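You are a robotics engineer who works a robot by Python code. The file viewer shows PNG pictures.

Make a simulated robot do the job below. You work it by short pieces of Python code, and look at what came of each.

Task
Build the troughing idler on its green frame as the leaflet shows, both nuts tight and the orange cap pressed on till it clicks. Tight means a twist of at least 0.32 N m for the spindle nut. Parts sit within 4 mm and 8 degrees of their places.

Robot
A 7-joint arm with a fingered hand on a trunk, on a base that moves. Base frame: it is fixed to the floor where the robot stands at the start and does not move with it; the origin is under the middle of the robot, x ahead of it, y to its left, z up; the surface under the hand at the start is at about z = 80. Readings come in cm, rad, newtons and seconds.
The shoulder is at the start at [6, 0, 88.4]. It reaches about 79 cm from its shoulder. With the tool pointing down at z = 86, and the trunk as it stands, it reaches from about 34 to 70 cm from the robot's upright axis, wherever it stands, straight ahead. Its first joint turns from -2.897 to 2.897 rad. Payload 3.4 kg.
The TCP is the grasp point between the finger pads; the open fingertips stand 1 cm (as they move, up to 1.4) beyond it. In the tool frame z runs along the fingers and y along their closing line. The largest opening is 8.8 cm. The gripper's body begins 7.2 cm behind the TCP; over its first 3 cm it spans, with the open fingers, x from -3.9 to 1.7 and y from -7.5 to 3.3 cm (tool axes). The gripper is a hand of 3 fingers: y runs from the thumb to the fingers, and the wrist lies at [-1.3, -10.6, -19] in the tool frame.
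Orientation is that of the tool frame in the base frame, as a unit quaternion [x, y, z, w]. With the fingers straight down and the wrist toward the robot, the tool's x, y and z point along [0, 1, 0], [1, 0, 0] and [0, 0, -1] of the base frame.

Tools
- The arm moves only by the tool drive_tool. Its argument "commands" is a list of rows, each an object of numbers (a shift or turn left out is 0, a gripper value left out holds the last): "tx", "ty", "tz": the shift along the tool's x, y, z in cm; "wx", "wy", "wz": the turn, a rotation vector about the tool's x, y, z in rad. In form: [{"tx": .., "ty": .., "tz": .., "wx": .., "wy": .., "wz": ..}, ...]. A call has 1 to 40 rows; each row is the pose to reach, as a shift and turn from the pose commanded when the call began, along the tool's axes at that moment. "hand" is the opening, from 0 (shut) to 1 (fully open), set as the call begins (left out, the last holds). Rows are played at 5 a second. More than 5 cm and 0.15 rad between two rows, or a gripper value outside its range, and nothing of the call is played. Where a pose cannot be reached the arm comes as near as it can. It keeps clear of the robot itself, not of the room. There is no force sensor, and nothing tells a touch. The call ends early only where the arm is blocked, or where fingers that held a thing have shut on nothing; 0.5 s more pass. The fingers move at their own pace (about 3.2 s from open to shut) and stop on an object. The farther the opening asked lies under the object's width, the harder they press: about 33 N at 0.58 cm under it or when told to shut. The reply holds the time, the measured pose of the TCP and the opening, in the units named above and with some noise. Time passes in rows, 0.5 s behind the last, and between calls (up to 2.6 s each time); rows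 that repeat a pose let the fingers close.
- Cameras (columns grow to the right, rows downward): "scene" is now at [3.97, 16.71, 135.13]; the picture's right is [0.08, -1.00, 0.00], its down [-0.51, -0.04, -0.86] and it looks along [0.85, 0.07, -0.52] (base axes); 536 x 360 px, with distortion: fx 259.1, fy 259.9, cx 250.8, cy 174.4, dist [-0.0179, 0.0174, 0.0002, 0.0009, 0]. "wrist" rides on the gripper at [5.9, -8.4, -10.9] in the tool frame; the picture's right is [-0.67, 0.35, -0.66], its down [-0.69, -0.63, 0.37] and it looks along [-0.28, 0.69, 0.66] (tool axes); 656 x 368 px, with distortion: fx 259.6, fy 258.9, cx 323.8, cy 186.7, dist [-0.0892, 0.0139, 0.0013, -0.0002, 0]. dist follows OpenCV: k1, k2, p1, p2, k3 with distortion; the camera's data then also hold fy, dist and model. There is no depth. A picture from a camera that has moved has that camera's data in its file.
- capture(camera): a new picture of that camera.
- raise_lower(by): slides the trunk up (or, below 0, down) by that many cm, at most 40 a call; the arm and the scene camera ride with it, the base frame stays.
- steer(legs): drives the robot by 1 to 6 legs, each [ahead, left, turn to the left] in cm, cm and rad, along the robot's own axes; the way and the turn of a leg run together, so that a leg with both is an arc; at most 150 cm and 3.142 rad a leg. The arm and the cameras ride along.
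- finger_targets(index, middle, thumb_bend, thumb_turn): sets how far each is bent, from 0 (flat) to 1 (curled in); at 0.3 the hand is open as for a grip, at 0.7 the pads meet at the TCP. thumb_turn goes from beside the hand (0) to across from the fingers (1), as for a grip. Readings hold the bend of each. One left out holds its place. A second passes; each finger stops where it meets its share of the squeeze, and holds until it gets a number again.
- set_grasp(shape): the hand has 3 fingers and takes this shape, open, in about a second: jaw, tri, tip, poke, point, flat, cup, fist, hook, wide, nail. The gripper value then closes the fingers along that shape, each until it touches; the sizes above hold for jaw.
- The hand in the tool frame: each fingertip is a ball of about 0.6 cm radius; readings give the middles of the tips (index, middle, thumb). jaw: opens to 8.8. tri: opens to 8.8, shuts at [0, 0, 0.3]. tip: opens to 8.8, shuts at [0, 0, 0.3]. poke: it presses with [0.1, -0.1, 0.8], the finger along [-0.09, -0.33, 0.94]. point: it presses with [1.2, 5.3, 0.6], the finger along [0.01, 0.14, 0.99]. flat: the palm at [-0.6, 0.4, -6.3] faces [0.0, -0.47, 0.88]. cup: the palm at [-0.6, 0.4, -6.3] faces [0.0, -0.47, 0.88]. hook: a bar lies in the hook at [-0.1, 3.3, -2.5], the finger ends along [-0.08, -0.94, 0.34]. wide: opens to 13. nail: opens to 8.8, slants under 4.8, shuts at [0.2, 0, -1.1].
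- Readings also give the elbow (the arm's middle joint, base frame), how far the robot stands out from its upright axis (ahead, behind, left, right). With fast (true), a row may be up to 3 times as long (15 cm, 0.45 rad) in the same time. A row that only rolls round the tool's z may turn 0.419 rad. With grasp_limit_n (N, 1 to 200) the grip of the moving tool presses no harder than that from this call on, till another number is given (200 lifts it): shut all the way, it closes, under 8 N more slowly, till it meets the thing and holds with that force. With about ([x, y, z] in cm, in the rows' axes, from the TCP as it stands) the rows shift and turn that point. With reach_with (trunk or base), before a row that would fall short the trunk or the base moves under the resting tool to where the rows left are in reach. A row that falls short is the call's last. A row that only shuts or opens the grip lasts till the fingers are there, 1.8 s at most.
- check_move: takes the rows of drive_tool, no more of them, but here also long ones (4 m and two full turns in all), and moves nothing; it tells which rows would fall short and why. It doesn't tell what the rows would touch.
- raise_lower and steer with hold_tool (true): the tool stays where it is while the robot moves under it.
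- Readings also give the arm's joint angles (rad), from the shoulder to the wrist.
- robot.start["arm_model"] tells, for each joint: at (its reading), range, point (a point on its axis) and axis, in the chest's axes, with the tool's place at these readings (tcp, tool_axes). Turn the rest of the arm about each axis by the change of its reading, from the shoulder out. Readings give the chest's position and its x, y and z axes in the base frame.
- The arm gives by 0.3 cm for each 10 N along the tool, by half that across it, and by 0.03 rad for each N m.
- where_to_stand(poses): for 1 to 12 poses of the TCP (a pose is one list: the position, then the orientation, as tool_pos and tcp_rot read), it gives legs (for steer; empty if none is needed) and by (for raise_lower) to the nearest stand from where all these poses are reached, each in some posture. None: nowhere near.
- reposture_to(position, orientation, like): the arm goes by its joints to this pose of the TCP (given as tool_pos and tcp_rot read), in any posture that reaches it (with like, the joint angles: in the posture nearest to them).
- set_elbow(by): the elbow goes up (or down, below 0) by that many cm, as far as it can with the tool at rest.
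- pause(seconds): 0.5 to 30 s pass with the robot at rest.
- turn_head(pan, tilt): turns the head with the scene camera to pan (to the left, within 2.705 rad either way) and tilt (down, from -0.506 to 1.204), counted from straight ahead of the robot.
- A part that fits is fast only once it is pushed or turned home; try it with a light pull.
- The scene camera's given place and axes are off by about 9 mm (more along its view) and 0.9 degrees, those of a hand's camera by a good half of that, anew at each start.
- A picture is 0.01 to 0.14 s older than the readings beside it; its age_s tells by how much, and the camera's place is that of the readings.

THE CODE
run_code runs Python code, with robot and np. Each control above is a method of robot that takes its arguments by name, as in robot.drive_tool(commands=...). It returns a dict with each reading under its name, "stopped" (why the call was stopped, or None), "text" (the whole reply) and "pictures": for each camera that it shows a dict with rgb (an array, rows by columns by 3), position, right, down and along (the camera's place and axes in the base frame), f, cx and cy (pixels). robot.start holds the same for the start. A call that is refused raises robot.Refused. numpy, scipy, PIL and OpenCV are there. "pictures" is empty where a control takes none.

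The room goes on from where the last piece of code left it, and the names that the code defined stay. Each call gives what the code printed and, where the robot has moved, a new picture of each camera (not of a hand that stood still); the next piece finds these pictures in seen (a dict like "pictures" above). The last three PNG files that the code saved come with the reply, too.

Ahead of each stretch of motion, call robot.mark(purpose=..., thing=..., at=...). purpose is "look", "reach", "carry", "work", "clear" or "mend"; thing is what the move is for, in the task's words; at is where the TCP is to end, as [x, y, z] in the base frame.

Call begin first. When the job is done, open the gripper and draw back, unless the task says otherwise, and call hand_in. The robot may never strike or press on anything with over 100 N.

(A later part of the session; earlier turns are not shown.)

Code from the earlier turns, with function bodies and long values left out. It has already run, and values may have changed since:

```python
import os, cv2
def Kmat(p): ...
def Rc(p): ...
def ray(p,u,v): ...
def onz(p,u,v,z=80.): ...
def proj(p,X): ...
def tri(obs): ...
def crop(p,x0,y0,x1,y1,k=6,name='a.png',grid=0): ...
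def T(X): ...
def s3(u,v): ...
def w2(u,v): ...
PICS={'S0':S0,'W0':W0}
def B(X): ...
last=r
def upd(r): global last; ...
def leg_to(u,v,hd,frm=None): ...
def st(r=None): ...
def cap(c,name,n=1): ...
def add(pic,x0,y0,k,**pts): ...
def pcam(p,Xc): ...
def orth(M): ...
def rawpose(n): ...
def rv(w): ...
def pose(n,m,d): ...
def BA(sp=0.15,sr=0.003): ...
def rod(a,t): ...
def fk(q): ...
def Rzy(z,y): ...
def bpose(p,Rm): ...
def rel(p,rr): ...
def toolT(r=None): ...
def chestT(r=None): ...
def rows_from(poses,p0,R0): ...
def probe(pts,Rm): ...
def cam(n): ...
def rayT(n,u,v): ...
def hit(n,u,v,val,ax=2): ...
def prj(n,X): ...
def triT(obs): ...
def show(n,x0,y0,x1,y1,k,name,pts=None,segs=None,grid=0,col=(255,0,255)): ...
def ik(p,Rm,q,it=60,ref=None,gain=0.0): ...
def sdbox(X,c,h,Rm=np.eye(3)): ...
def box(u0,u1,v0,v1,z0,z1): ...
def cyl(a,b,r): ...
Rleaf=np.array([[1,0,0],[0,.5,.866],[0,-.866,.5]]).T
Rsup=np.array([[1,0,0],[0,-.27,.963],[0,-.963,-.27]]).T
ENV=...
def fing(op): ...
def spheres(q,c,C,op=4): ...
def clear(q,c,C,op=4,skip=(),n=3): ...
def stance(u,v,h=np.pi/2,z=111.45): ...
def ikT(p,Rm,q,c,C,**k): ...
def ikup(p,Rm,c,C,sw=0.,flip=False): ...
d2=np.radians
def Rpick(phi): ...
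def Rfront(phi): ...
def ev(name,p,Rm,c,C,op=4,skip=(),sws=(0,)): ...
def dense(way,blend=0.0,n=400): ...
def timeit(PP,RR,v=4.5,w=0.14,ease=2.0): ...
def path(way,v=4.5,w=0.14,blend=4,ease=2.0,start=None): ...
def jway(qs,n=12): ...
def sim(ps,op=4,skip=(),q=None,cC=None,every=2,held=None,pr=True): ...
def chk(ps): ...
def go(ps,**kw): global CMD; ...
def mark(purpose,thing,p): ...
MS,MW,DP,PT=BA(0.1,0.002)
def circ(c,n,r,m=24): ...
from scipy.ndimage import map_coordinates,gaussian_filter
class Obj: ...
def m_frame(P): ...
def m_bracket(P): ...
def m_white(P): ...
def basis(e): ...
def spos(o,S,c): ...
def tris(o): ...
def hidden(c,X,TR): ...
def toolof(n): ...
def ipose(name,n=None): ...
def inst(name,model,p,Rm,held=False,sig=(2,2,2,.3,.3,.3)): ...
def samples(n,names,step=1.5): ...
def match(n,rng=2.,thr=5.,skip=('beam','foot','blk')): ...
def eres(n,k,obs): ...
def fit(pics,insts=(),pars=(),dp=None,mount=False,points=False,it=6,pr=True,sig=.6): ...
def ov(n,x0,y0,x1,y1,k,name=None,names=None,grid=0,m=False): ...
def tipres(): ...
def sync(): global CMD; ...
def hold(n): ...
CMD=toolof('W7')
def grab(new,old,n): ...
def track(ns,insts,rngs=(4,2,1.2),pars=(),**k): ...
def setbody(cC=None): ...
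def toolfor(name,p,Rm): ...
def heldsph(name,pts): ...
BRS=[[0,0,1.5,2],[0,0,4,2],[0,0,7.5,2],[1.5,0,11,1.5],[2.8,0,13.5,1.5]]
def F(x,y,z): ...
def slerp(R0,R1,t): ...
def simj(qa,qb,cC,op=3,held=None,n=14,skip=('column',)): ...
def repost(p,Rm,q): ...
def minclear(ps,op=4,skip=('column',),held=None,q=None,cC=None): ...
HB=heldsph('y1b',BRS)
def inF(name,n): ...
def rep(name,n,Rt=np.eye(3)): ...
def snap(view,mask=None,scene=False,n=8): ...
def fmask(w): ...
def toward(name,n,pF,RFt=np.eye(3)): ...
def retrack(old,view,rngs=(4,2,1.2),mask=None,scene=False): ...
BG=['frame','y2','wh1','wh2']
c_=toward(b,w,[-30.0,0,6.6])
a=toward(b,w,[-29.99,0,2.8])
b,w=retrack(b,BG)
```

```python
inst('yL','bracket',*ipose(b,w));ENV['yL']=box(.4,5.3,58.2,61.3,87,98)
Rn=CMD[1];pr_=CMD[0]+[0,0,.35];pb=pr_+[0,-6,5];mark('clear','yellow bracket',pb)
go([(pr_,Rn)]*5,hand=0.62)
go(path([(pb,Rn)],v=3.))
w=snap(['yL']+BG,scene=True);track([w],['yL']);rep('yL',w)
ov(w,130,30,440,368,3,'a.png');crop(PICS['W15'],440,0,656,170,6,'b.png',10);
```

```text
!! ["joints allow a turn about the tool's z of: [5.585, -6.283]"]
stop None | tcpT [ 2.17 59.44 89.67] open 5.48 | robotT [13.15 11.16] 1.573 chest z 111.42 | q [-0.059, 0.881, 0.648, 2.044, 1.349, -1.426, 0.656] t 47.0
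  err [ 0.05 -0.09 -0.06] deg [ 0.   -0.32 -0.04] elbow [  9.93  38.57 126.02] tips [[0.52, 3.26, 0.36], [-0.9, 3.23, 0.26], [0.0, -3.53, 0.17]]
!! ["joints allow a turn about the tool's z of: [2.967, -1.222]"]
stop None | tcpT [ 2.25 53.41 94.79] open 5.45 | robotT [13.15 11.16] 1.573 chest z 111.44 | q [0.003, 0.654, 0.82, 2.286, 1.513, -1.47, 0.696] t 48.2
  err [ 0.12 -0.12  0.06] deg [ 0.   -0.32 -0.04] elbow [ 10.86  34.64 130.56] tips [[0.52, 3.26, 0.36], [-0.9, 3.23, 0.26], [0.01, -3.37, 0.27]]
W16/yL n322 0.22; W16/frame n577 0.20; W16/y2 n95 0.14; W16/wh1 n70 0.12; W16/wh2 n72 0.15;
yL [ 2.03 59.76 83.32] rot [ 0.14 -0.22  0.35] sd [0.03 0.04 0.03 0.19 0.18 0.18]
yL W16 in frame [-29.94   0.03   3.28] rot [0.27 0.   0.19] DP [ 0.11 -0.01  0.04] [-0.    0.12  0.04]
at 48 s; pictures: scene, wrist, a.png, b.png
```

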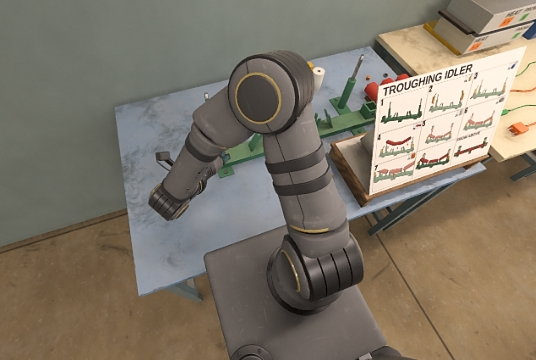

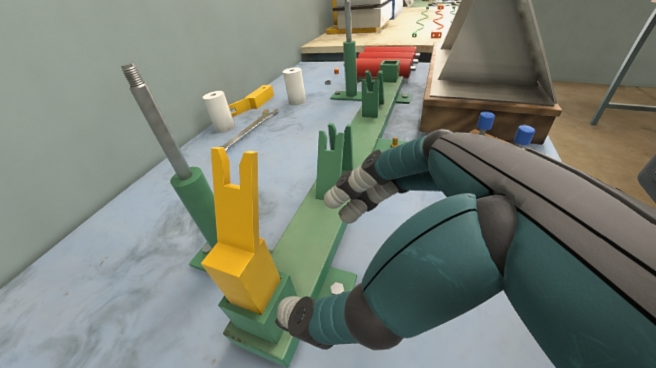

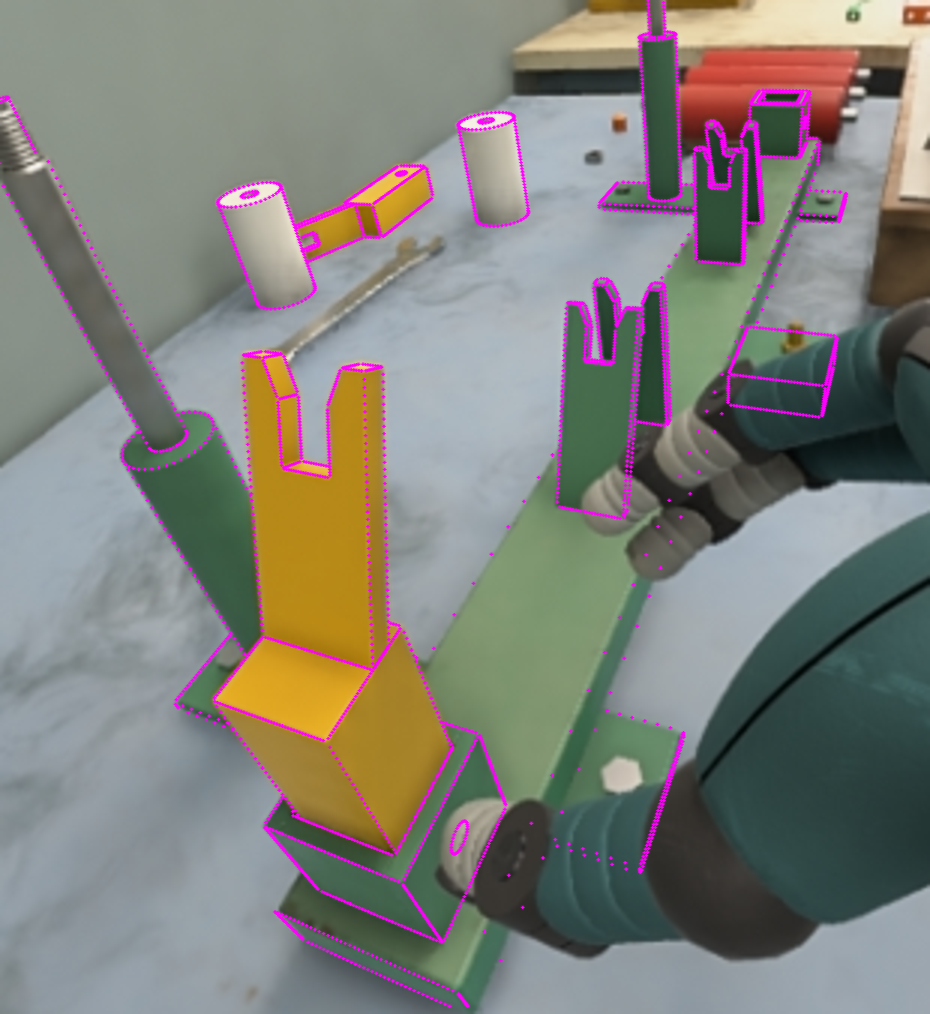

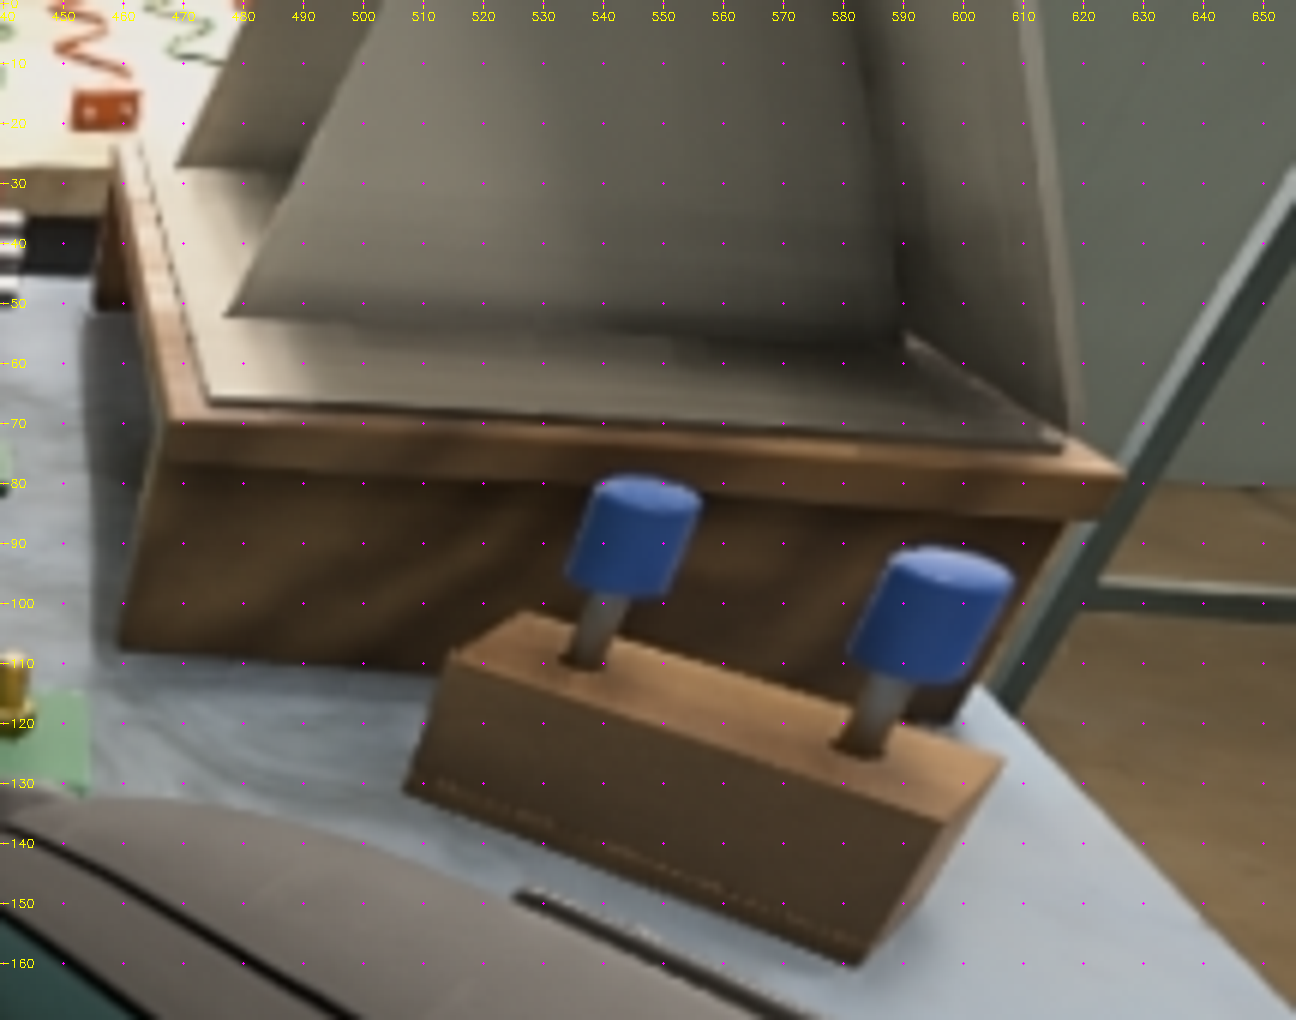

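```python
ENV['sup']=lambda X:np.minimum(*[sdbox(X,np.array([u,45.2-.96*3,98.-.27*3]),np.array([.3,11.3,3]),Rsup) for u in(50.3,75.7)])
ENV['leaf']=lambda X:sdbox(X,np.array([63,37.8,100.7]),np.array([21.2,15.1,.35]),Rleaf)
ENV['riser']=box(40.9,85.1,29.3,50.3,80,87.2)
for k,c_ in(('pin1',[32.05,36.45]),('pin2',[35.3,41])): ENV[k]=cyl(c_+[80],c_+[87.4],1)
ENV['wh1']=cyl([36.4,92.4,80],[36.4,92.4,88.05],2.25);ENV['wh2']=cyl([52.3,81.35,80],[52.3,81.35,88.05],2.25)
for k,u in(('L',6.98),('R',56.96)):
    ENV['post'+k]=cyl([u,68.25,80],[u,68.25,93],1.35);ENV['sp'+k]=cyl([u,68.25,93],[u,68.25,102.6],.56)
ENV['forkL']=box(17,23.8,58.2,61.3,83,90.8);ENV['forkR']=box(40.1,47,58.2,61.3,83,90.8)
q1=np.array(last['joint angles']);pm=[38,68,102];q2=ikup(pm,Rpick(40),*chestT(),flip=True)[0];print(q2)
psA=path(jway([q1,q2]),blend=0);qa=sim(psA,5.5,('column',));chk(psA)
cC=stance(18.3,30);setbody(cC);c,C=cC
pa=(c+C@fk(qa)[0],C@fk(qa)[1]);pb,Rb=ipose('y2');g=pb+Rb@[0,0,6.6]+[0,0,.15]
print('pick');pp=path([(g+[-2,0,8],Rpick(40)),(g,Rpick(40))],start=pa);qb=sim(pp,5.5,('column','y2'),qa,cC)
Rup=Rpick(-50);gs=np.array([33,76,86.7])
print('set');pp=path([(g+[0,0,8],Rpick(40)),([40,84,96],Rpick(0)),(gs+[0,0,3],Rup),(gs,Rup)],start=pp[-1]);qc=sim(pp,3,('column','y2'),qb,cC,held=HB)
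def Rfork(beta,phi=90):
    Rz=rv([0,0,d2(beta)]);al=d2(25);dp=np.array([np.sin(al),0,np.cos(al)]);n=np.array([np.cos(al),0,-np.sin(al)])
    return Rz@Rzy(-dp*np.sin(d2(phi))+np.array([0,1,0])*np.cos(d2(phi)),n)
print('regrasp');pp=path([(gs+[0,1.9,5],Rfork(90,75))],start=pp[-1]);qd=sim(pp,5,('column','y2'),qc,cC)
pr=np.array([61.95-1.9,59.73,83.3+11.7])
print('place');pp=path([(gs+[3,0,14],Rfork(100,75)),([48,63,105],Rfork(150,75)),(pr+[0,0,7],Rfork(180,75)),(pr,Rfork(180,75))],start=pp[-1]);qe=sim(pp,1,('column','y2'),qd,cC)
setbody()
```

```text
[ 0.33  0.49  0.    1.71  1.79 -0.31 -2.51]
0 [ 2.8  54.05 94.28] [ 0.02  0.66  0.81  2.27  1.51 -1.45  0.61] e0.0 dq0.09 [(3.0, 'yL', 'tip'), (6.5, 'sockL', 'tip')] 
2 [ 5.5  56.13 92.56] [ 0.12  0.67  0.78  2.21  1.52 -1.35  0.24] e0.0 dq0.19 [(1.7, 'yL', 'tip'), (3.9, 'sockL', 'tip')] 
4 [ 8.54 58.21 91.36] [ 0.22  0.67  0.74  2.13  1.52 -1.24 -0.16] e0.0 dq0.20 [(0.2, 'yL', 'tip'), (2.6, 'sockL', 'tip')] 
5 [10.28 59.27 91.04] [ 0.27  0.67  0.73  2.09  1.53 -1.19 -0.37] e0.0 dq0.21 [(0.5, 'yL', 'hand6'), (2.7, 'forkL', 'tip')] 
6 [12.24 60.36 91.01] [ 0.33  0.67  0.71  2.06  1.53 -1.12 -0.58] e0.0 dq0.21 [(0.8, 'forkL', 'tip'), (1.1, 'yL', 'hand6')] 
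7 [14.38 61.44 91.21] [ 0.38  0.66  0.7   2.02  1.53 -1.06 -0.79] e0.0 dq0.21 [(0.8, 'forkL', 'tip'), (1.2, 'yL', 'cam')] 
8 [16.71 62.52 91.65] [ 0.44  0.65  0.69  1.98  1.53 -1.   -1.  ] e0.0 dq0.21 [(1.2, 'yL', 'cam'), (2.1, 'forkL', 'tip')] 
9 [19.23 63.56 92.34] [ 0.49  0.65  0.68  1.94  1.53 -0.94 -1.21] e0.0 dq0.21 [(0.2, 'forkL', 'tip'), (1.7, 'yL', 'cam')] 
10 [21.91 64.56 93.25] [ 0.55  0.64  0.66  1.9   1.53 -0.87 -1.43] e0.0 dq0.21 [(1.3, 'forkL', 'tip'), (3.4, 'yL', 'cam')] 
12 [27.67 66.22 95.83] [ 0.65  0.62  0.64  1.83  1.53 -0.74 -1.83] e0.0 dq0.20 [(5.0, 'forkL', 'tip'), (7.9, 'spL', 'cam')] 
14 [33.6  67.45 99.08] [ 0.75  0.59  0.62  1.76  1.53 -0.61 -2.2 ] e0.0 dq0.19 [(10.2, 'forkR', 'tip'), (11.1, 'mast', 'sh')] 
16 [ 37.98  68.   101.96] [ 0.81  0.57  0.61  1.71  1.52 -0.52 -2.46] e0.0 dq0.09 [(11.0, 'forkR', 'tip'), (11.1, 'mast', 'sh')] 
every row is in reach
pick
0 [43.87 87.61 99.98] [ 0.79  0.64  0.58  1.67  1.44 -0.52 -2.41] e0.0 dq0.08 [(6.5, 'wall', 'fing'), (11.1, 'mast', 'sh')] 
2 [46.33 90.7  92.15] [ 0.71  0.92  0.49  1.46  1.22 -0.5  -2.27] e0.0 dq0.15 [(3.5, 'wall', 'fing'), (6.6, 'wh2', 'tip')] 
4 [48.58 91.72 83.78] [ 0.68  1.19  0.44  1.25  1.01 -0.47 -2.13] e0.0 dq0.13 [(2.4, 'wall', 'fing'), (2.6, 'table', 'tip')] 
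5 [49.11 91.72 81.66] [ 0.68  1.26  0.43  1.19  0.97 -0.46 -2.1 ] e0.0 dq0.07 [(0.5, 'table', 'tip'), (2.4, 'wall', 'fing')] 
set
0 [49.11 91.72 83.75] [ 0.68  1.2   0.43  1.23  1.02 -0.46 -2.14] e0.0 dq0.06 [(2.6, 'table', 'tip'), (3.3, 'wall', 'fing')] (1.3, 'table')
2 [47.45 90.31 90.81] [ 0.76  0.95  0.49  1.4   1.43 -0.38 -2.43] e0.0 dq0.26 [(4.7, 'wall', 'fing'), (5.9, 'wh2', 'tip')] (2.7, 'wh1')
4 [44.05 87.43 93.18] [ 0.99  0.86  0.72  1.54  1.92 -0.36 -2.85] e0.0 dq0.24 [(6.7, 'wh1', 'tip'), (7.6, 'wall', 'fing')] (3.5, 'wh2')
6 [40.71 84.57 95.33] [ 1.34  1.02  1.17  1.63  2.   -0.56 -3.  ] e0.0 dq0.28 [(4.1, 'leaf', 'elb'), (7.7, 'wh1', 'tip')] (5.4, 'wh2')
7 [39.38 83.27 95.33] [ 1.46  1.19  1.35  1.66  1.93 -0.68 -3.  ] e0.0 dq0.18 [(0.8, 'leaf', 'fore0'), (7.6, 'sup', 'elb')] (6.4, 'wh2')
8 [38.31 82.07 94.48] [ 1.54  1.41  1.49  1.68  1.84 -0.81 -3.  ] e0.0 dq0.22 [(-4.2, 'leaf', 'fore0'), (2.7, 'sup', 'elb')] (7.4, 'wh2')
9 [37.26 80.87 93.54] [ 1.58  1.68  1.64  1.69  1.72 -0.98 -3.  ] e0.0 dq0.27 [(-4.4, 'leaf', 'fore0'), (-0.5, 'sup', 'fore0')] (7.1, 'table')
10 [36.22 79.68 92.59] [ 1.59  1.99  1.82  1.7   1.57 -1.18 -3.  ] e0.2 dq0.31 [(-6.1, 'leaf', 'elb'), (0.4, 'sup', 'fore0')] (5.9, 'table')
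11 [35.17 78.48 91.65] [ 1.64  2.06  1.81  1.71  1.63 -1.18 -3.  ] e0.6 dq0.07 [(-6.2, 'leaf', 'elb'), (0.9, 'sup', 'fore')] (4.8, 'table')
12 [34.13 77.29 90.71] [ 1.71  2.06  1.72  1.73  1.75 -1.13 -3.  ] e1.2 dq0.12 [(-5.6, 'leaf', 'elb'), (0.0, 'sup', 'fore')] (3.8, 'table')
13 [33.08 76.09 88.78] [ 1.78  2.06  1.62  1.75  1.85 -1.06 -3.  ] e2.4 dq0.11 [(-4.4, 'leaf', 'elb'), (0.0, 'sup', 'fore')] (1.9, 'table')
14 [33.  76.  86.7] [ 1.79  2.06  1.56  1.75  1.84 -1.01 -3.  ] e3.2 dq0.06 [(-4.3, 'leaf', 'elb'), (0.3, 'sup', 'fore')] (-0.2, 'table')
regrasp
0 [33.   76.16 87.12] [ 1.76  2.06  1.6   1.73  1.81 -1.07 -3.  ] e2.3 dq0.05 [(-4.9, 'leaf', 'elb'), (0.2, 'sup', 'fore')] 
1 [33.   76.47 87.95] [ 1.68  2.06  1.68  1.69  1.74 -1.17 -3.  ] e0.5 dq0.11 [(-6.2, 'leaf', 'elb'), (0.5, 'sup', 'fore')] 
2 [33.   76.79 88.78] [ 1.61  1.97  1.69  1.68  1.71 -1.22 -2.95] e0.0 dq0.09 [(-6.4, 'leaf', 'elb'), (0.5, 'sup', 'fore0')] 
3 [33.   77.11 89.62] [ 1.54  1.88  1.7   1.67  1.68 -1.26 -2.89] e0.0 dq0.09 [(-6.1, 'leaf', 'elb'), (0.5, 'sup', 'fore0')] 
4 [33.   77.43 90.45] [ 1.47  1.79  1.7   1.65  1.66 -1.32 -2.83] e0.0 dq0.09 [(-5.6, 'leaf', 'elb'), (0.4, 'sup', 'elb')] 
5 [33.   77.74 91.28] [ 1.39  1.71  1.69  1.61  1.64 -1.39 -2.79] e0.0 dq0.08 [(-4.9, 'leaf', 'elb'), (0.8, 'sup', 'elb')] 
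6 [33.  77.9 91.7] [ 1.35  1.67  1.68  1.59  1.63 -1.42 -2.78] e0.0 dq0.04 [(-4.5, 'leaf', 'elb'), (1.4, 'sup', 'elb')] 
place
0 [33.65 77.49 93.66] [ 1.35  1.64  1.72  1.58  1.67 -1.46 -2.83] e0.0 dq0.05 [(-5.0, 'leaf', 'elb'), (1.4, 'sup', 'elb')] 
1 [34.97 76.65 97.56] [ 1.36  1.59  1.79  1.53  1.74 -1.55 -2.93] e0.0 dq0.10 [(-5.9, 'leaf', 'elb'), (1.8, 'sup', 'elb')] 
2 [ 36.77  75.11 100.66] [ 1.27  1.88  2.17  1.5   1.44 -1.93 -3.  ] e4.0 dq0.38 [(-1.6, 'leaf', 'elb'), (2.5, 'sup', 'elb')] 
3 [ 38.59  73.19 101.63] [ 1.39  1.98  2.19  1.52  1.45 -2.01 -3.  ] e12.8 dq0.12 [(-2.9, 'leaf', 'elb'), (1.7, 'sup', 'fore0')] 
4 [ 40.39  71.24 102.27] [ 1.24  2.01  2.39  1.61  1.33 -2.01 -3.  ] e11.4 dq0.21 [(-0.0, 'leaf', 'elb'), (3.3, 'sup', 'elb')] 
5 [ 42.19  69.29 102.92] [ 1.43  1.78  2.15  1.72  1.62 -2.01 -3.  ] e12.5 dq0.28 [(-6.1, 'leaf', 'elb'), (0.2, 'sup', 'elb')] 
6 [ 43.99  67.34 103.56] [ 1.5   1.75  2.13  1.78  1.68 -2.01 -3.  ] e16.4 dq0.07 [(-5.2, 'leaf', 'elb'), (-0.2, 'sup', 'elb')] 
7 [ 45.79  65.39 104.21] [ 1.56  1.71  2.12  1.84  1.73 -2.01 -3.  ] e20.5 dq0.06 [(-5.2, 'leaf', 'fore0'), (-0.4, 'sup', 'elb')] 
8 [ 47.78  63.62 104.64] [ 1.61  1.7   2.12  1.9   1.76 -2.01 -3.  ] e24.9 dq0.06 [(-3.8, 'leaf', 'fore0'), (-0.3, 'sup', 'elb')] 
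9 [ 50.35  62.39 104.4 ] [ 1.68  1.8   2.16  2.02  1.67 -2.01 -3.  ] e30.2 dq0.12 [(-4.7, 'leaf', 'fore'), (-0.5, 'sup', 'elb')] 
10 [ 53.34  61.55 103.67] [ 1.71  1.79  2.12  2.07  1.63 -2.01 -3.  ] e35.6 dq0.05 [(-4.3, 'leaf', 'fore'), (-0.4, 'sup', 'elb')] 
11 [ 56.36  60.73 102.92] [ 1.74  1.77  2.07  2.12  1.57 -2.01 -3.  ] e41.0 dq0.06 [(-3.9, 'leaf', 'fore'), (-0.3, 'sup', 'elb')] 
12 [ 59.29  59.94 101.17] [ 1.68  1.57  1.9   1.86  1.7  -2.01 -3.  ] e45.5 dq0.26 [(-2.1, 'leaf', 'fore0'), (1.3, 'sup', 'elb')] 
13 [60.05 59.73 97.1 ] [ 1.77  1.57  1.73  1.84  1.71 -1.76 -3.  ] e47.6 dq0.25 [(-4.0, 'leaf', 'fore'), (0.8, 'sup', 'fore0')] 
14 [60.05 59.73 95.  ] [ 1.89  1.68  1.66  1.71  1.71 -1.78 -3.  ] e49.1 dq0.13 [(-3.4, 'leaf', 'fore'), (-3.3, 'sup', 'fore')]
at 48 s; pictures: scene, wrist
```

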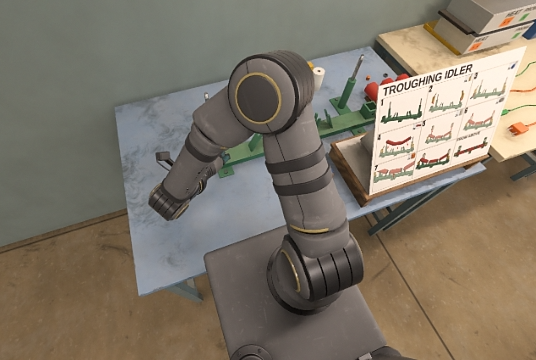

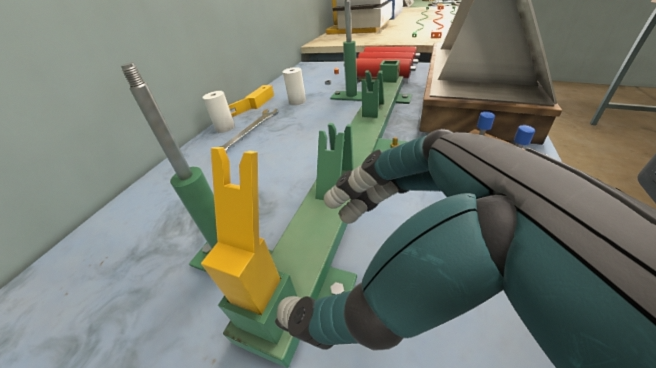

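```python
cC=stance(18.3,30);setbody(cC);c,C=cC
q0=ikup([43,86,102],Rpick(30),c,C)[0];pa=(c+C@fk(q0)[0],C@fk(q0)[1])
print('pick');pp=path([(g+[-2,0,8],Rpick(40)),(g,Rpick(40))],start=pa);qb=sim(pp,5.5,('column','y2'),q0,cC)
print('set');pp=path([(g+[0,0,8],Rpick(40)),([40,84,96],Rpick(0)),(gs+[0,0,3],Rup),(gs,Rup)],start=pp[-1]);qc=sim(pp,3,('column','y2'),qb,cC,held=HB)
print('regrasp');pp=path([(gs+[0,1.9,5],Rfork(90,75))],start=pp[-1]);qd=sim(pp,5,('column','y2'),qc,cC)
print('place');pp=path([(gs+[3,0,14],Rfork(100,75)),([48,63,105],Rfork(150,75)),(pr+[0,0,7],Rfork(180,75)),(pr,Rfork(180,75))],start=pp[-1]);qe=sim(pp,1,('column','y2'),qd,cC)
print('body grasp alternatives at right socket')
for phi in (40,50): 
    ev('R1 %d'%phi,[61.95,59.73,90.3],Rzy([0,-np.cos(d2(phi)),-np.sin(d2(phi))],[-1,0,0]),*stance(20.5,35.5),3,('column','plate'),(0,.8))
setbody()
```

```text
pick
0 [ 43.62  86.91 100.03] [ 0.31  0.54 -0.1   1.66 -0.69  0.19  0.07] e0.0 dq0.10 [(7.2, 'wall', 'fing'), (11.1, 'mast', 'sh')] 
2 [46.23 90.48 92.28] [ 0.04  0.9  -0.48  1.46 -0.76  0.02  0.34] e0.0 dq0.20 [(3.7, 'wall', 'fing'), (6.6, 'wh2', 'tip')] 
4 [48.57 91.72 83.82] [-0.01  1.27 -0.66  1.25 -0.64 -0.09  0.46] e0.0 dq0.17 [(2.4, 'wall', 'fing'), (2.7, 'table', 'tip')] 
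5 [49.11 91.72 81.66] [-0.    1.35 -0.68  1.19 -0.61 -0.11  0.48] e0.0 dq0.08 [(0.5, 'table', 'tip'), (2.4, 'wall', 'fing')] 
set
0 [49.11 91.72 83.75] [ 0.01  1.27 -0.65  1.23 -0.65 -0.09  0.46] e0.0 dq0.08 [(2.6, 'table', 'tip'), (3.3, 'wall', 'fing')] (1.3, 'table')
2 [47.45 90.31 90.81] [ 0.29  0.89 -0.19  1.4  -0.89  0.06  0.32] e0.0 dq0.33 [(4.7, 'wall', 'fing'), (5.9, 'wh2', 'tip')] (2.7, 'wh1')
4 [44.05 87.43 93.18] [ 0.8   0.77  0.43  1.54 -0.79  0.23  0.02] e0.0 dq0.29 [(6.7, 'wh1', 'tip'), (7.6, 'wall', 'fing')] (3.5, 'wh2')
6 [40.71 84.57 95.33] [ 1.16  0.79  0.83  1.63 -0.58  0.38 -0.2 ] e0.0 dq0.17 [(7.7, 'wh1', 'tip'), (9.4, 'leaf', 'elb')] (5.4, 'wh2')
8 [38.31 82.07 94.48] [ 1.37  0.93  1.03  1.68 -0.44  0.47 -0.33] e0.0 dq0.09 [(5.3, 'leaf', 'fore0'), (8.1, 'wh1', 'tip')] (7.4, 'wh2')
10 [36.22 79.68 92.59] [ 1.51  1.12  1.12  1.69 -0.34  0.56 -0.43] e0.0 dq0.10 [(0.5, 'leaf', 'fore0'), (6.9, 'spR', 'hand0')] (5.9, 'table')
11 [35.17 78.48 91.65] [ 1.56  1.22  1.14  1.7  -0.3   0.61 -0.47] e0.0 dq0.10 [(-1.9, 'leaf', 'fore0'), (4.7, 'sup', 'fore0')] (4.8, 'table')
12 [34.13 77.29 90.71] [ 1.6   1.32  1.15  1.69 -0.26  0.66 -0.5 ] e0.0 dq0.10 [(-3.2, 'leaf', 'fore0'), (1.9, 'sup', 'fore0')] (3.8, 'table')
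13 [33.08 76.09 88.78] [ 1.64  1.44  1.13  1.67 -0.24  0.71 -0.55] e0.0 dq0.12 [(-4.0, 'leaf', 'fore0'), (-0.9, 'sup', 'fore0')] (1.9, 'table')
14 [33.  76.  86.7] [ 1.62  1.5   1.1   1.64 -0.25  0.7  -0.58] e0.0 dq0.05 [(-5.0, 'leaf', 'fore0'), (-1.7, 'sup', 'fore0')] (-0.2, 'table')
regrasp
0 [33.   76.16 87.12] [ 1.59  1.43  1.09  1.66 -0.26  0.69 -0.54] e0.0 dq0.07 [(-4.9, 'leaf', 'fore0'), (-0.7, 'sup', 'fore0')] 
1 [33.   76.47 87.95] [ 1.53  1.3   1.07  1.67 -0.29  0.67 -0.44] e0.0 dq0.13 [(-4.5, 'leaf', 'fore0'), (2.5, 'sup', 'fore0')] 
2 [33.   76.79 88.78] [ 1.45  1.18  1.04  1.68 -0.31  0.68 -0.35] e0.0 dq0.12 [(-1.2, 'leaf', 'fore0'), (6.1, 'spR', 'hand0')] 
4 [33.   77.43 90.45] [ 1.26  0.98  0.95  1.65 -0.38  0.74 -0.18] e0.0 dq0.10 [(4.6, 'leaf', 'elb'), (7.7, 'wh1', 'fing')] 
6 [33.  77.9 91.7] [ 1.1   0.88  0.86  1.59 -0.46  0.83 -0.06] e0.0 dq0.05 [(7.6, 'wh1', 'fing'), (7.7, 'leaf', 'elb')] 
place
0 [33.65 77.49 93.66] [ 1.14  0.85  0.9   1.58 -0.44  0.89 -0.11] e0.0 dq0.06 [(8.1, 'leaf', 'elb'), (10.2, 'wh1', 'fing')] 
2 [ 36.77  75.11 100.66] [ 1.26  0.79  1.03  1.48 -0.39  1.15 -0.36] e0.0 dq0.15 [(9.3, 'leaf', 'elb'), (11.1, 'mast', 'sh')] 
4 [ 40.39  71.24 102.27] [ 1.37  0.81  1.09  1.44 -0.41  1.31 -0.67] e0.0 dq0.15 [(8.9, 'leaf', 'elb'), (11.1, 'mast', 'sh')] 
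6 [ 43.99  67.34 103.56] [ 1.46  0.83  1.14  1.41 -0.45  1.46 -0.98] e0.0 dq0.15 [(8.8, 'leaf', 'elb'), (10.9, 'spR', 'fing')] 
8 [ 47.78  63.62 104.64] [ 1.53  0.85  1.17  1.36 -0.52  1.59 -1.29] e0.0 dq0.16 [(8.8, 'leaf', 'elb'), (8.9, 'spR', 'tip')] 
10 [ 53.34  61.55 103.67] [ 1.51  0.95  1.14  1.2  -0.66  1.71 -1.63] e0.0 dq0.18 [(5.9, 'spR', 'tip'), (6.3, 'leaf', 'elb')] 
12 [ 59.29  59.94 101.17] [ 1.45  1.07  1.08  0.99 -0.82  1.78 -2.01] e0.0 dq0.19 [(2.9, 'leaf', 'elb'), (4.4, 'spR', 'fing')] 
14 [60.05 59.73 95.  ] [ 1.45  1.16  1.04  1.04 -0.87  1.66 -2.03] e0.0 dq0.04 [(0.7, 'leaf', 'elb'), (2.1, 'spR', 'hand4')] 
body grasp alternatives at right socket
R1 40      sw0.0 L62.6 [ 1.    1.45  0.    0.52 -0.23  2.18 -2.29] marg -0.18 [(1.1, 'spR', 'fore'), (1.7, 'postR', 'hand4'), (2.7, 'leaf', 'upper2')]
R1 40      sw0.8 L62.6 [ 0.8   1.53 -0.79  0.52  0.42  2.2  -2.51] marg -0.19 [(-0.1, 'spR', 'fore'), (1.7, 'postR', 'hand4'), (2.9, 'sockR', 'tip')]
R1 50      sw0.0 L61.1 [ 1.03  1.41  0.    0.52 -0.15  2.11 -2.37] marg -0.11 [(2.0, 'leaf', 'upper2'), (2.1, 'spR', 'hand4'), (2.3, 'sockR', 'tip')]
R1 50      sw0.8 L61.1 [ 0.82  1.49 -0.8   0.52  0.52  2.15 -2.58] marg -0.14 [(1.7, 'spR', 'fore'), (2.3, 'sockR', 'tip'), (2.5, 'postR', 'hand5')]
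at 48 s; pictures: none, as the robot has not moved
```

```python
cC=stance(18.3,31);setbody(cC);c,C=cC
phi=15;Rp=Rpick(phi);g=pb+Rb@[0,0,6.9]+[0,0,.3]
inst('tmp','bracket',Rp.T@(pb-g),Rp.T@Rb,True);HB2=heldsph('tmp',BRS)
q0=ikup([46,89,101],Rpick(5),c,C,sw=.9)[0];print(q0);pa=(c+C@fk(q0)[0],C@fk(q0)[1])
print('pick');pp=path([(g+[-1,0,8],Rp),(g,Rp)],start=pa);qb=sim(pp,5.5,('column','y2'),q0,cC)
beta=90;foot=np.array([20,79,80.03]);gs,Rup=toolfor('tmp',foot,rv([0,0,d2(beta)]))
print('set');pp=path([(g+[0,0,10],Rp),([34,82,96],Rpick(-35)),(gs+[0,0,3],Rup),(gs,Rup)],start=pp[-1]);qc=sim(pp,3,('column','y2'),qb,cC,held=HB2)
gf=foot+rv([0,0,d2(beta)])@[1.9,0,11.7]
print('regrasp');pp=path([(gf,Rfork(beta,80))],start=pp[-1]);qd=sim(pp,5,('column','y2'),qc,cC)
print('place');pp=path([(gf+[3,0,9],Rfork(100,80)),([46,62,106],Rfork(150,80)),(pr+[0,0,7],Rfork(180,80)),(pr,Rfork(180,80))],start=pp[-1]);qe=sim(pp,1,('column','y2'),qd,cC)
setbody()
```

```text
[-0.04  1.02 -1.13  1.26  1.5   1.03 -1.28]
pick
0 [46.27 89.47 99.08] [-0.04  1.06 -1.11  1.26  1.52  0.98 -1.31] e0.0 dq0.05 [(4.7, 'wall', 'fing'), (11.1, 'mast', 'sh')] 
2 [47.51 91.23 91.52] [-0.02  1.21 -1.03  1.22  1.64  0.78 -1.43] e0.0 dq0.10 [(2.9, 'wall', 'fing'), (6.0, 'wh2', 'tip')] 
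4 [48.57 91.72 83.76] [ 0.06  1.38 -0.94  1.11  1.76  0.66 -1.53] e0.0 dq0.08 [(2.4, 'wall', 'fing'), (2.7, 'table', 'tip')] 
5 [48.81 91.72 81.81] [ 0.08  1.42 -0.92  1.07  1.78  0.64 -1.54] e0.0 dq0.05 [(0.8, 'table', 'tip'), (2.4, 'wall', 'fing')] 
set
0 [48.81 91.72 83.97] [ 0.06  1.38 -0.94  1.1   1.75  0.67 -1.52] e0.0 dq0.05 [(2.9, 'table', 'tip'), (3.3, 'wall', 'fing')] (1.7, 'table')
2 [47.46 90.83 91.99] [ 0.    1.2  -1.02  1.21  1.63  0.83 -1.41] e0.0 dq0.11 [(4.2, 'wall', 'fing'), (6.9, 'wh2', 'tip')] (3.3, 'wh1')
4 [42.89 87.83 93.48] [-0.    1.07 -0.98  1.37  1.62  1.03 -1.38] e0.0 dq0.10 [(6.1, 'wh1', 'tip'), (7.2, 'wall', 'fing')] (4.5, 'wh2')
6 [38.32 84.84 94.78] [ 0.01  0.97 -0.93  1.51  1.63  1.21 -1.34] e0.0 dq0.09 [(6.6, 'wh1', 'tip'), (9.9, 'spR', 'hand0')] (6.0, 'wh1')
8 [33.64 82.12 95.52] [ 0.04  0.91 -0.86  1.64  1.65  1.37 -1.32] e0.0 dq0.07 [(8.1, 'spR', 'hand0'), (8.5, 'wh1', 'tip')] (6.6, 'wh1')
10 [28.43 80.78 93.53] [ 0.08  0.95 -0.72  1.73  1.75  1.49 -1.32] e0.0 dq0.07 [(7.3, 'spR', 'hand0'), (8.6, 'wh1', 'fing')] (6.5, 'table')
12 [23.15 79.62 91.19] [ 0.13  1.05 -0.56  1.77  1.85  1.61 -1.33] e0.0 dq0.08 [(4.9, 'forkR', 'hand0'), (9.6, 'table', 'tip')] (3.8, 'table')
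14 [20.3  79.   86.93] [ 0.18  1.22 -0.43  1.7   1.93  1.67 -1.37] e0.0 dq0.07 [(1.9, 'forkR', 'hand0'), (4.0, 'beam', 'hand0')] (-0.5, 'table')
regrasp
0 [20.28 79.11 87.2 ] [ 0.15  1.18 -0.47  1.73  1.91  1.62 -1.36] e0.0 dq0.04 [(2.5, 'forkR', 'hand0'), (5.6, 'beam', 'hand0')] 
2 [20.22 79.53 88.26] [-0.01  1.03 -0.6   1.81  1.8   1.44 -1.31] e0.0 dq0.10 [(6.4, 'table', 'tip'), (7.4, 'forkR', 'hand0')] 
4 [20.15 79.95 89.33] [-0.2   0.91 -0.73  1.83  1.66  1.25 -1.2 ] e0.0 dq0.09 [(7.2, 'table', 'tip'), (11.1, 'mast', 'sh')] 
6 [20.08 80.37 90.4 ] [-0.39  0.86 -0.86  1.81  1.45  1.09 -1.04] e0.0 dq0.11 [(8.1, 'table', 'tip'), (11.1, 'mast', 'sh')] 
8 [20.02 80.79 91.46] [-0.58  0.87 -0.99  1.75  1.22  1.   -0.83] e0.0 dq0.12 [(9.1, 'table', 'tip'), (11.1, 'mast', 'sh')] 
9 [20.   80.9  91.73] [-0.62  0.89 -1.02  1.72  1.16  1.   -0.77] e0.0 dq0.06 [(9.4, 'table', 'tip'), (11.0, 'spL', 'cam')] 
place
0 [20.69 80.9  93.8 ] [-0.62  0.86 -1.05  1.7   1.12  1.05 -0.79] e0.0 dq0.05 [(11.1, 'mast', 'sh'), (12.1, 'wall', 'hand5')] 
2 [ 24.73  79.42 100.94] [-0.55  0.74 -1.13  1.62  0.97  1.24 -0.96] e0.0 dq0.13 [(11.1, 'mast', 'sh'), (13.3, 'wall', 'hand5')] 
4 [ 31.36  74.03 102.64] [-0.42  0.64 -1.15  1.68  0.86  1.33 -1.34] e0.0 dq0.19 [(11.1, 'mast', 'sh'), (15.4, 'plate', 'upper')] 
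6 [ 37.99  68.58 104.17] [-0.25  0.59 -1.15  1.68  0.75  1.43 -1.72] e0.0 dq0.19 [(11.1, 'mast', 'sh'), (14.4, 'forkR', 'tip')] 
8 [ 44.72  63.24 105.56] [-0.03  0.58 -1.12  1.61  0.64  1.54 -2.1 ] e0.0 dq0.20 [(11.1, 'mast', 'sh'), (11.9, 'spR', 'tip')] 
10 [ 51.98  61.03 104.3 ] [ 0.25  0.73 -1.01  1.41  0.62  1.6  -2.47] e0.0 dq0.17 [(7.1, 'spR', 'tip'), (9.8, 'leaf', 'cam')] 
12 [ 59.1   59.88 101.34] [ 0.51  0.91 -0.91  1.14  0.61  1.63 -2.77] e0.0 dq0.14 [(5.1, 'spR', 'fing'), (8.2, 'leaf', 'cam')] 
14 [60.05 59.73 95.  ] [ 0.54  1.02 -0.86  1.17  0.65  1.5  -2.83] e0.0 dq0.05 [(2.8, 'spR', 'hand4'), (5.2, 'postR', 'fing')]
at 48 s; pictures: none, as the robot has not moved
```

```python
cC=stance(18.3,31);c,C=cC
q0=ikup([45,89,103],Rpick(8),c,C,sw=.78)[0];print(q0)
c,C=chestT();pt_,Rt_=c+C@fk(q0)[0],C@fk(q0)[1];print(pt_)
psA=path([([15,56,104],slerp(CMD[1],Rt_,.3))]);qa=sim(psA,5.5,('column',));chk(psA)
simj(qa,q0,chestT(),5.5,n=8)
print('rows');pp=path([psA[-1]]+jway([qa,q0]),blend=5);sim(pp,5.5,('column',))
```

```text
[-0.08  0.91 -1.06  1.31  1.34  0.94 -1.25]
[ 39.67  69.18 103.  ]
0 [ 3.73 53.84 95.89] [ 0.08  0.57  0.84  2.35  1.5  -1.4   0.61] e0.0 dq0.09 [(3.4, 'yL', 'tip'), (8.1, 'sockL', 'tip')] 
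2 [ 10.17  55.07 100.52] [ 0.44  0.1   0.92  2.53  1.46 -0.93  0.2 ] e0.0 dq0.28 [(4.0, 'yL', 'tip'), (9.6, 'forkL', 'tip')] 
4 [ 15.  56. 104.] [ 0.6  -0.2   0.78  2.55  1.44 -0.49 -0.14] e0.0 dq0.13 [(7.1, 'mast', 'elb'), (8.6, 'yL', 'tip')] 
every row is in reach
0.00 [ 15.  56. 104.] z [-0.12  0.57 -0.81] y [0.88 0.44 0.17] [(7.1, 'mast', 'elb'), (8.6, 'yL', 'tip')] 
0.12 [ 15.43  59.9  104.18] z [-0.27  0.52 -0.81] y [0.86 0.52 0.04] [(8.6, 'yL', 'tip'), (10.2, 'spL', 'tip')] 
0.25 [ 17.82  63.37 103.94] z [-0.37  0.47 -0.8 ] y [ 0.81  0.58 -0.03] [(9.3, 'spL', 'tip'), (10.7, 'yL', 'tip')] 
0.38 [ 21.72  66.06 103.05] z [-0.41  0.43 -0.81] y [ 0.76  0.65 -0.04] [(11.1, 'mast', 'sh'), (11.6, 'spL', 'tip')] 
0.50 [ 26.46  67.77 101.82] z [-0.4   0.37 -0.84] y [ 0.69  0.72 -0.01] [(10.9, 'leaf', 'hand0'), (11.0, 'forkL', 'tip')] 
0.62 [ 31.32  68.56 100.79] z [-0.34  0.3  -0.89] y [0.6  0.8  0.05] [(7.5, 'leaf', 'hand0'), (11.1, 'mast', 'sh')] 
0.75 [ 35.56  68.76 100.53] z [-0.23  0.21 -0.95] y [0.45 0.89 0.09] [(6.0, 'leaf', 'hand0'), (11.1, 'mast', 'sh')] 
0.88 [ 38.53  68.84 101.3 ] z [-0.07  0.11 -0.99] y [0.24 0.97 0.09] [(7.1, 'leaf', 'hand0'), (10.5, 'forkR', 'tip')] 
1.00 [ 39.67  69.18 103.  ] z [ 0.14  0.   -0.99] y [-0.  1.  0.] [(10.5, 'leaf', 'hand0'), (11.1, 'mast', 'sh')] 
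rows
0 [ 3.68 53.83 95.85] [ 0.08  0.57  0.84  2.34  1.5  -1.4   0.61] e0.0 dq0.08 [(3.4, 'yL', 'tip'), (8.1, 'sockL', 'tip')] 
2 [  9.92  55.03 100.34] [ 0.43  0.12  0.92  2.52  1.46 -0.95  0.22] e0.0 dq0.26 [(3.9, 'yL', 'tip'), (9.6, 'forkL', 'tip')] 
4 [ 15.27  58.51 103.96] [ 0.65 -0.12  0.73  2.46  1.39 -0.37 -0.18] e0.0 dq0.27 [(8.3, 'yL', 'tip'), (9.6, 'mast', 'elb')] 
6 [ 20.31  64.94 103.35] [ 0.69  0.17  0.5   2.16  1.37 -0.07 -0.51] e0.0 dq0.20 [(10.7, 'spL', 'tip'), (11.1, 'mast', 'sh')] 
8 [ 27.94  67.94 101.53] [ 0.57  0.38  0.18  1.89  1.13  0.17 -0.59] e0.0 dq0.13 [(9.8, 'leaf', 'hand0'), (10.8, 'forkL', 'tip')] 
10 [ 33.97  68.69 100.63] [ 0.59  0.52  0.08  1.68  0.93  0.32 -0.7 ] e0.0 dq0.09 [(6.4, 'leaf', 'hand0'), (11.1, 'mast', 'sh')] 
12 [ 37.4   68.81 100.97] [ 0.57  0.58  0.    1.53  0.76  0.43 -0.78] e0.0 dq0.09 [(6.5, 'leaf', 'hand0'), (10.6, 'forkR', 'tip')] 
14 [ 39.11  68.97 102.  ] [ 0.53  0.62 -0.06  1.4   0.6   0.54 -0.85] e0.0 dq0.08 [(8.5, 'leaf', 'hand0'), (11.0, 'forkR', 'tip')] 
16 [ 39.67  69.18 103.  ] [ 0.49  0.64 -0.09  1.31  0.48  0.62 -0.9 ] e0.0 dq0.04 [(10.5, 'leaf', 'hand0'), (11.1, 'mast', 'sh')]
at 48 s; pictures: scene, wrist
```

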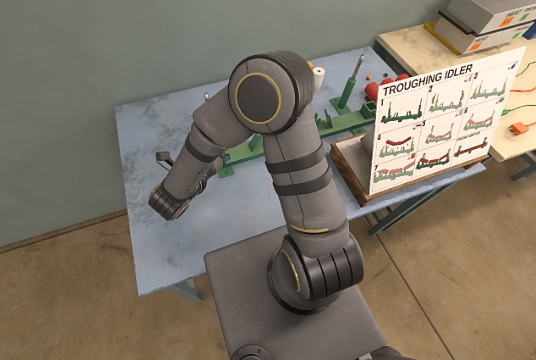

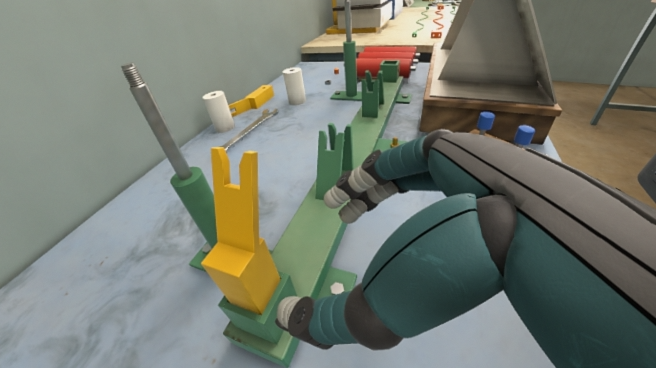

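```python
phi=20;Rp=Rpick(phi);g=pb+Rb@[0,0,6.9]+[0,0,.3]
mark('reach','second yellow bracket',g)
psA=path([([15,56.5,103.5],slerp(CMD[1],Rt_,.36))]);print(minclear(psA,5.5));go(psA)
try: repost(pt_,Rt_,q0)
except robot.Refused as e: print('refused',e)
```

```text
{'arm': (3.3, 'yL', 'tip', 0), 'held': (99,), 'e': np.float64(0.0), 'dq': np.float64(0.25), 'q': array([ 0.62, -0.17,  0.76,  2.54,  1.37, -0.45, -0.21])}
!! ["joints allow a turn about the tool's z of: [4.887, 0.0]"]
stop None | tcpT [ 15.19  56.46 103.58] open 5.44 | robotT [13.15 11.16] 1.573 chest z 111.44 | q [0.559, -0.168, 0.691, 2.532, 1.368, -0.449, -0.227] t 50.0
  err [ 0.19 -0.04  0.08] deg [ 0.14 -0.14  0.09] elbow [ 10.51  16.8  137.53] tips [[0.52, 3.26, 0.36], [-0.9, 3.23, 0.26], [0.01, -3.37, 0.27]]
stop None | tcpT [ 39.76  69.25 102.97] open 5.44 | robotT [13.15 11.16] 1.573 chest z 111.31 | q [-0.049, 0.871, -0.993, 1.304, 1.278, 0.902, -1.229] t 53.1
at 53 s; pictures: scene, wrist
```

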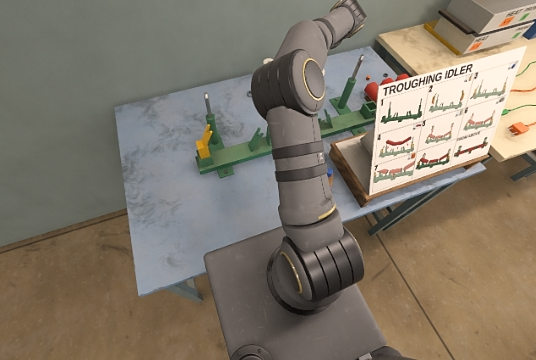

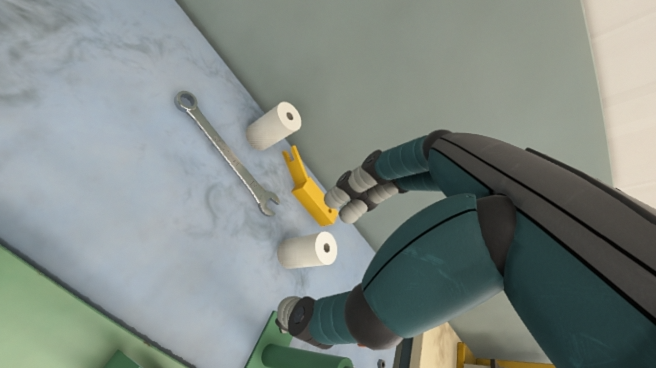

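```python
wv=[hit('S2',10,240,0)[1],hit('W5',70,82,0)[1],hit('W6',50,142,0)[1],hit('S7',50,261,0)[1]];print(wv)
w=snap(BG);track([w],[])
if min(wv)>98:
    upd(robot.steer(legs=[leg_to(18.3,31,np.pi/2)]));st();sync();setbody()
    ps=path([(g+[-1,0,7.5],Rp)]);m=minclear(ps,5.5);print(m)
    if m['arm'][0]>1.5:
        go(ps);w=snap(BG,scene=True);track([w],[]);print(DP[w]);ov(w,0,0,656,368,2,'a.png')
```

```text
[np.float64(98.57319257903242), np.float64(96.49588121434809), np.float64(96.5083813450492), np.float64(98.62179495700443)]
W17/frame n79 0.14; W17/y2 n208 0.18; W17/wh1 n128 0.09; W17/wh2 n117 0.13;
at 53 s; pictures: none, as the robot has not moved
```

```python
def paint(n,pts):
    im=cv2.cvtColor(PICS[n]['rgb'],cv2.COLOR_RGB2GRAY).astype(float);out=[]
    for (a,b) in pts:
        t=np.linspace(0,1,200)[:,None];Q=np.array(a)*(1-t)+np.array(b)*t;v=map_coordinates(im,[Q[:,1],Q[:,0]],order=1);j=np.abs(np.gradient(gaussian_filter(v,3))).argmax();out.append((n,*Q[j]))
    return out
O=paint('S4',[((x,55),(x,85)) for x in(100,250,400)])+paint('S0',[((100,55),(100,90)),((250,45),(250,80))])+paint('W17',[((580,60),(625,60)),((585,150),(630,150))])+paint('W6',[((370,50),(420,50)),((410,100),(455,100))])+paint('W5',[((410,50),(455,50))])+paint('W9',[((380,60),(425,60))])+paint('W7',[((500,345),(520,365))])
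A=[];bb=[]
for n,x,y in O:
    c,d=rayT(n,x,y);nn=np.array([-d[2],d[1]]);nn/=np.linalg.norm(nn);A.append(nn);bb.append(nn@c[1:])
A=np.array(A);x=np.linalg.lstsq(A,np.array(bb),rcond=None)[0];print(x,A@x-bb)
crop(PICS['W6'],0,80,200,220,6,'a.png',20);
```

```text
[ 98.93 121.93] [-0.24 -0.28 -0.29 -0.15  0.08  0.06  0.05  0.27  0.26  0.28  0.13 -0.28]
at 53 s; pictures: a.png
```

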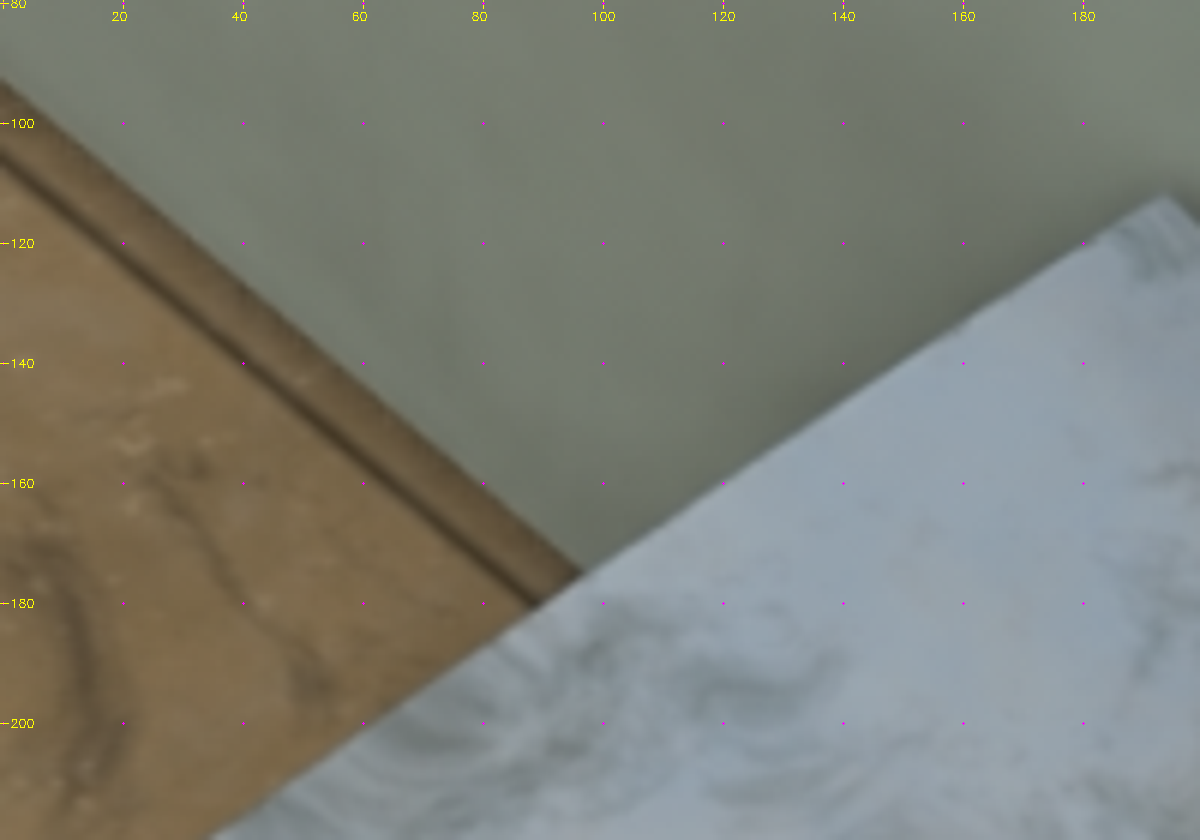

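```python
ENV['wall']=box(-100,200,98.7,110,0,200)
upd(robot.steer(legs=[leg_to(18.3,30.7,np.pi/2)]));st();sync();setbody()
ps=path([(g+[-1,-.2,7],Rp)]);m=minclear(ps,5.);print(m)
if m['arm'][0]>1.3:
    go(ps,hand=0.56);w=snap(BG,scene=True);track([w],[]);print(DP[w]);ov(w,0,0,656,368,2,'a.png')
```

```text
stop None | tcpT [ 44.96  88.48 103.03] open 5.44 | robotT [18.32 30.62] 1.569 chest z 111.38 | q [-0.049, 0.869, -0.991, 1.304, 1.276, 0.901, -1.229] t 55.0
{'arm': (2.0, 'wall', 'fing', 4), 'held': (99,), 'e': np.float64(0.0), 'dq': np.float64(0.1), 'q': array([ 0.02,  1.17, -0.81,  1.23,  1.51,  0.52, -1.51])}
!! ["joints allow a turn about the tool's z of: [0.524, -0.698]"]
stop None | tcpT [48.06 91.66 88.76] open 4.9 | robotT [18.31 30.61] 1.569 chest z 111.41 | q [0.033, 1.171, -0.813, 1.218, 1.508, 0.525, -1.499] t 56.5
  err [ 0.25  0.14 -0.05] deg [-0.08  0.09 -0.26] elbow [ 21.7   61.46 119.4 ] tips [[0.51, 3.12, 0.42], [-0.92, 3.13, 0.26], [0.02, -3.19, 0.26]]
W18/y2 n402 0.25; W18/wh1 n103 0.20;
[ 0.   -0.03  0.13  0.    0.    0.  ]
at 57 s; pictures: scene, wrist, a.png
```

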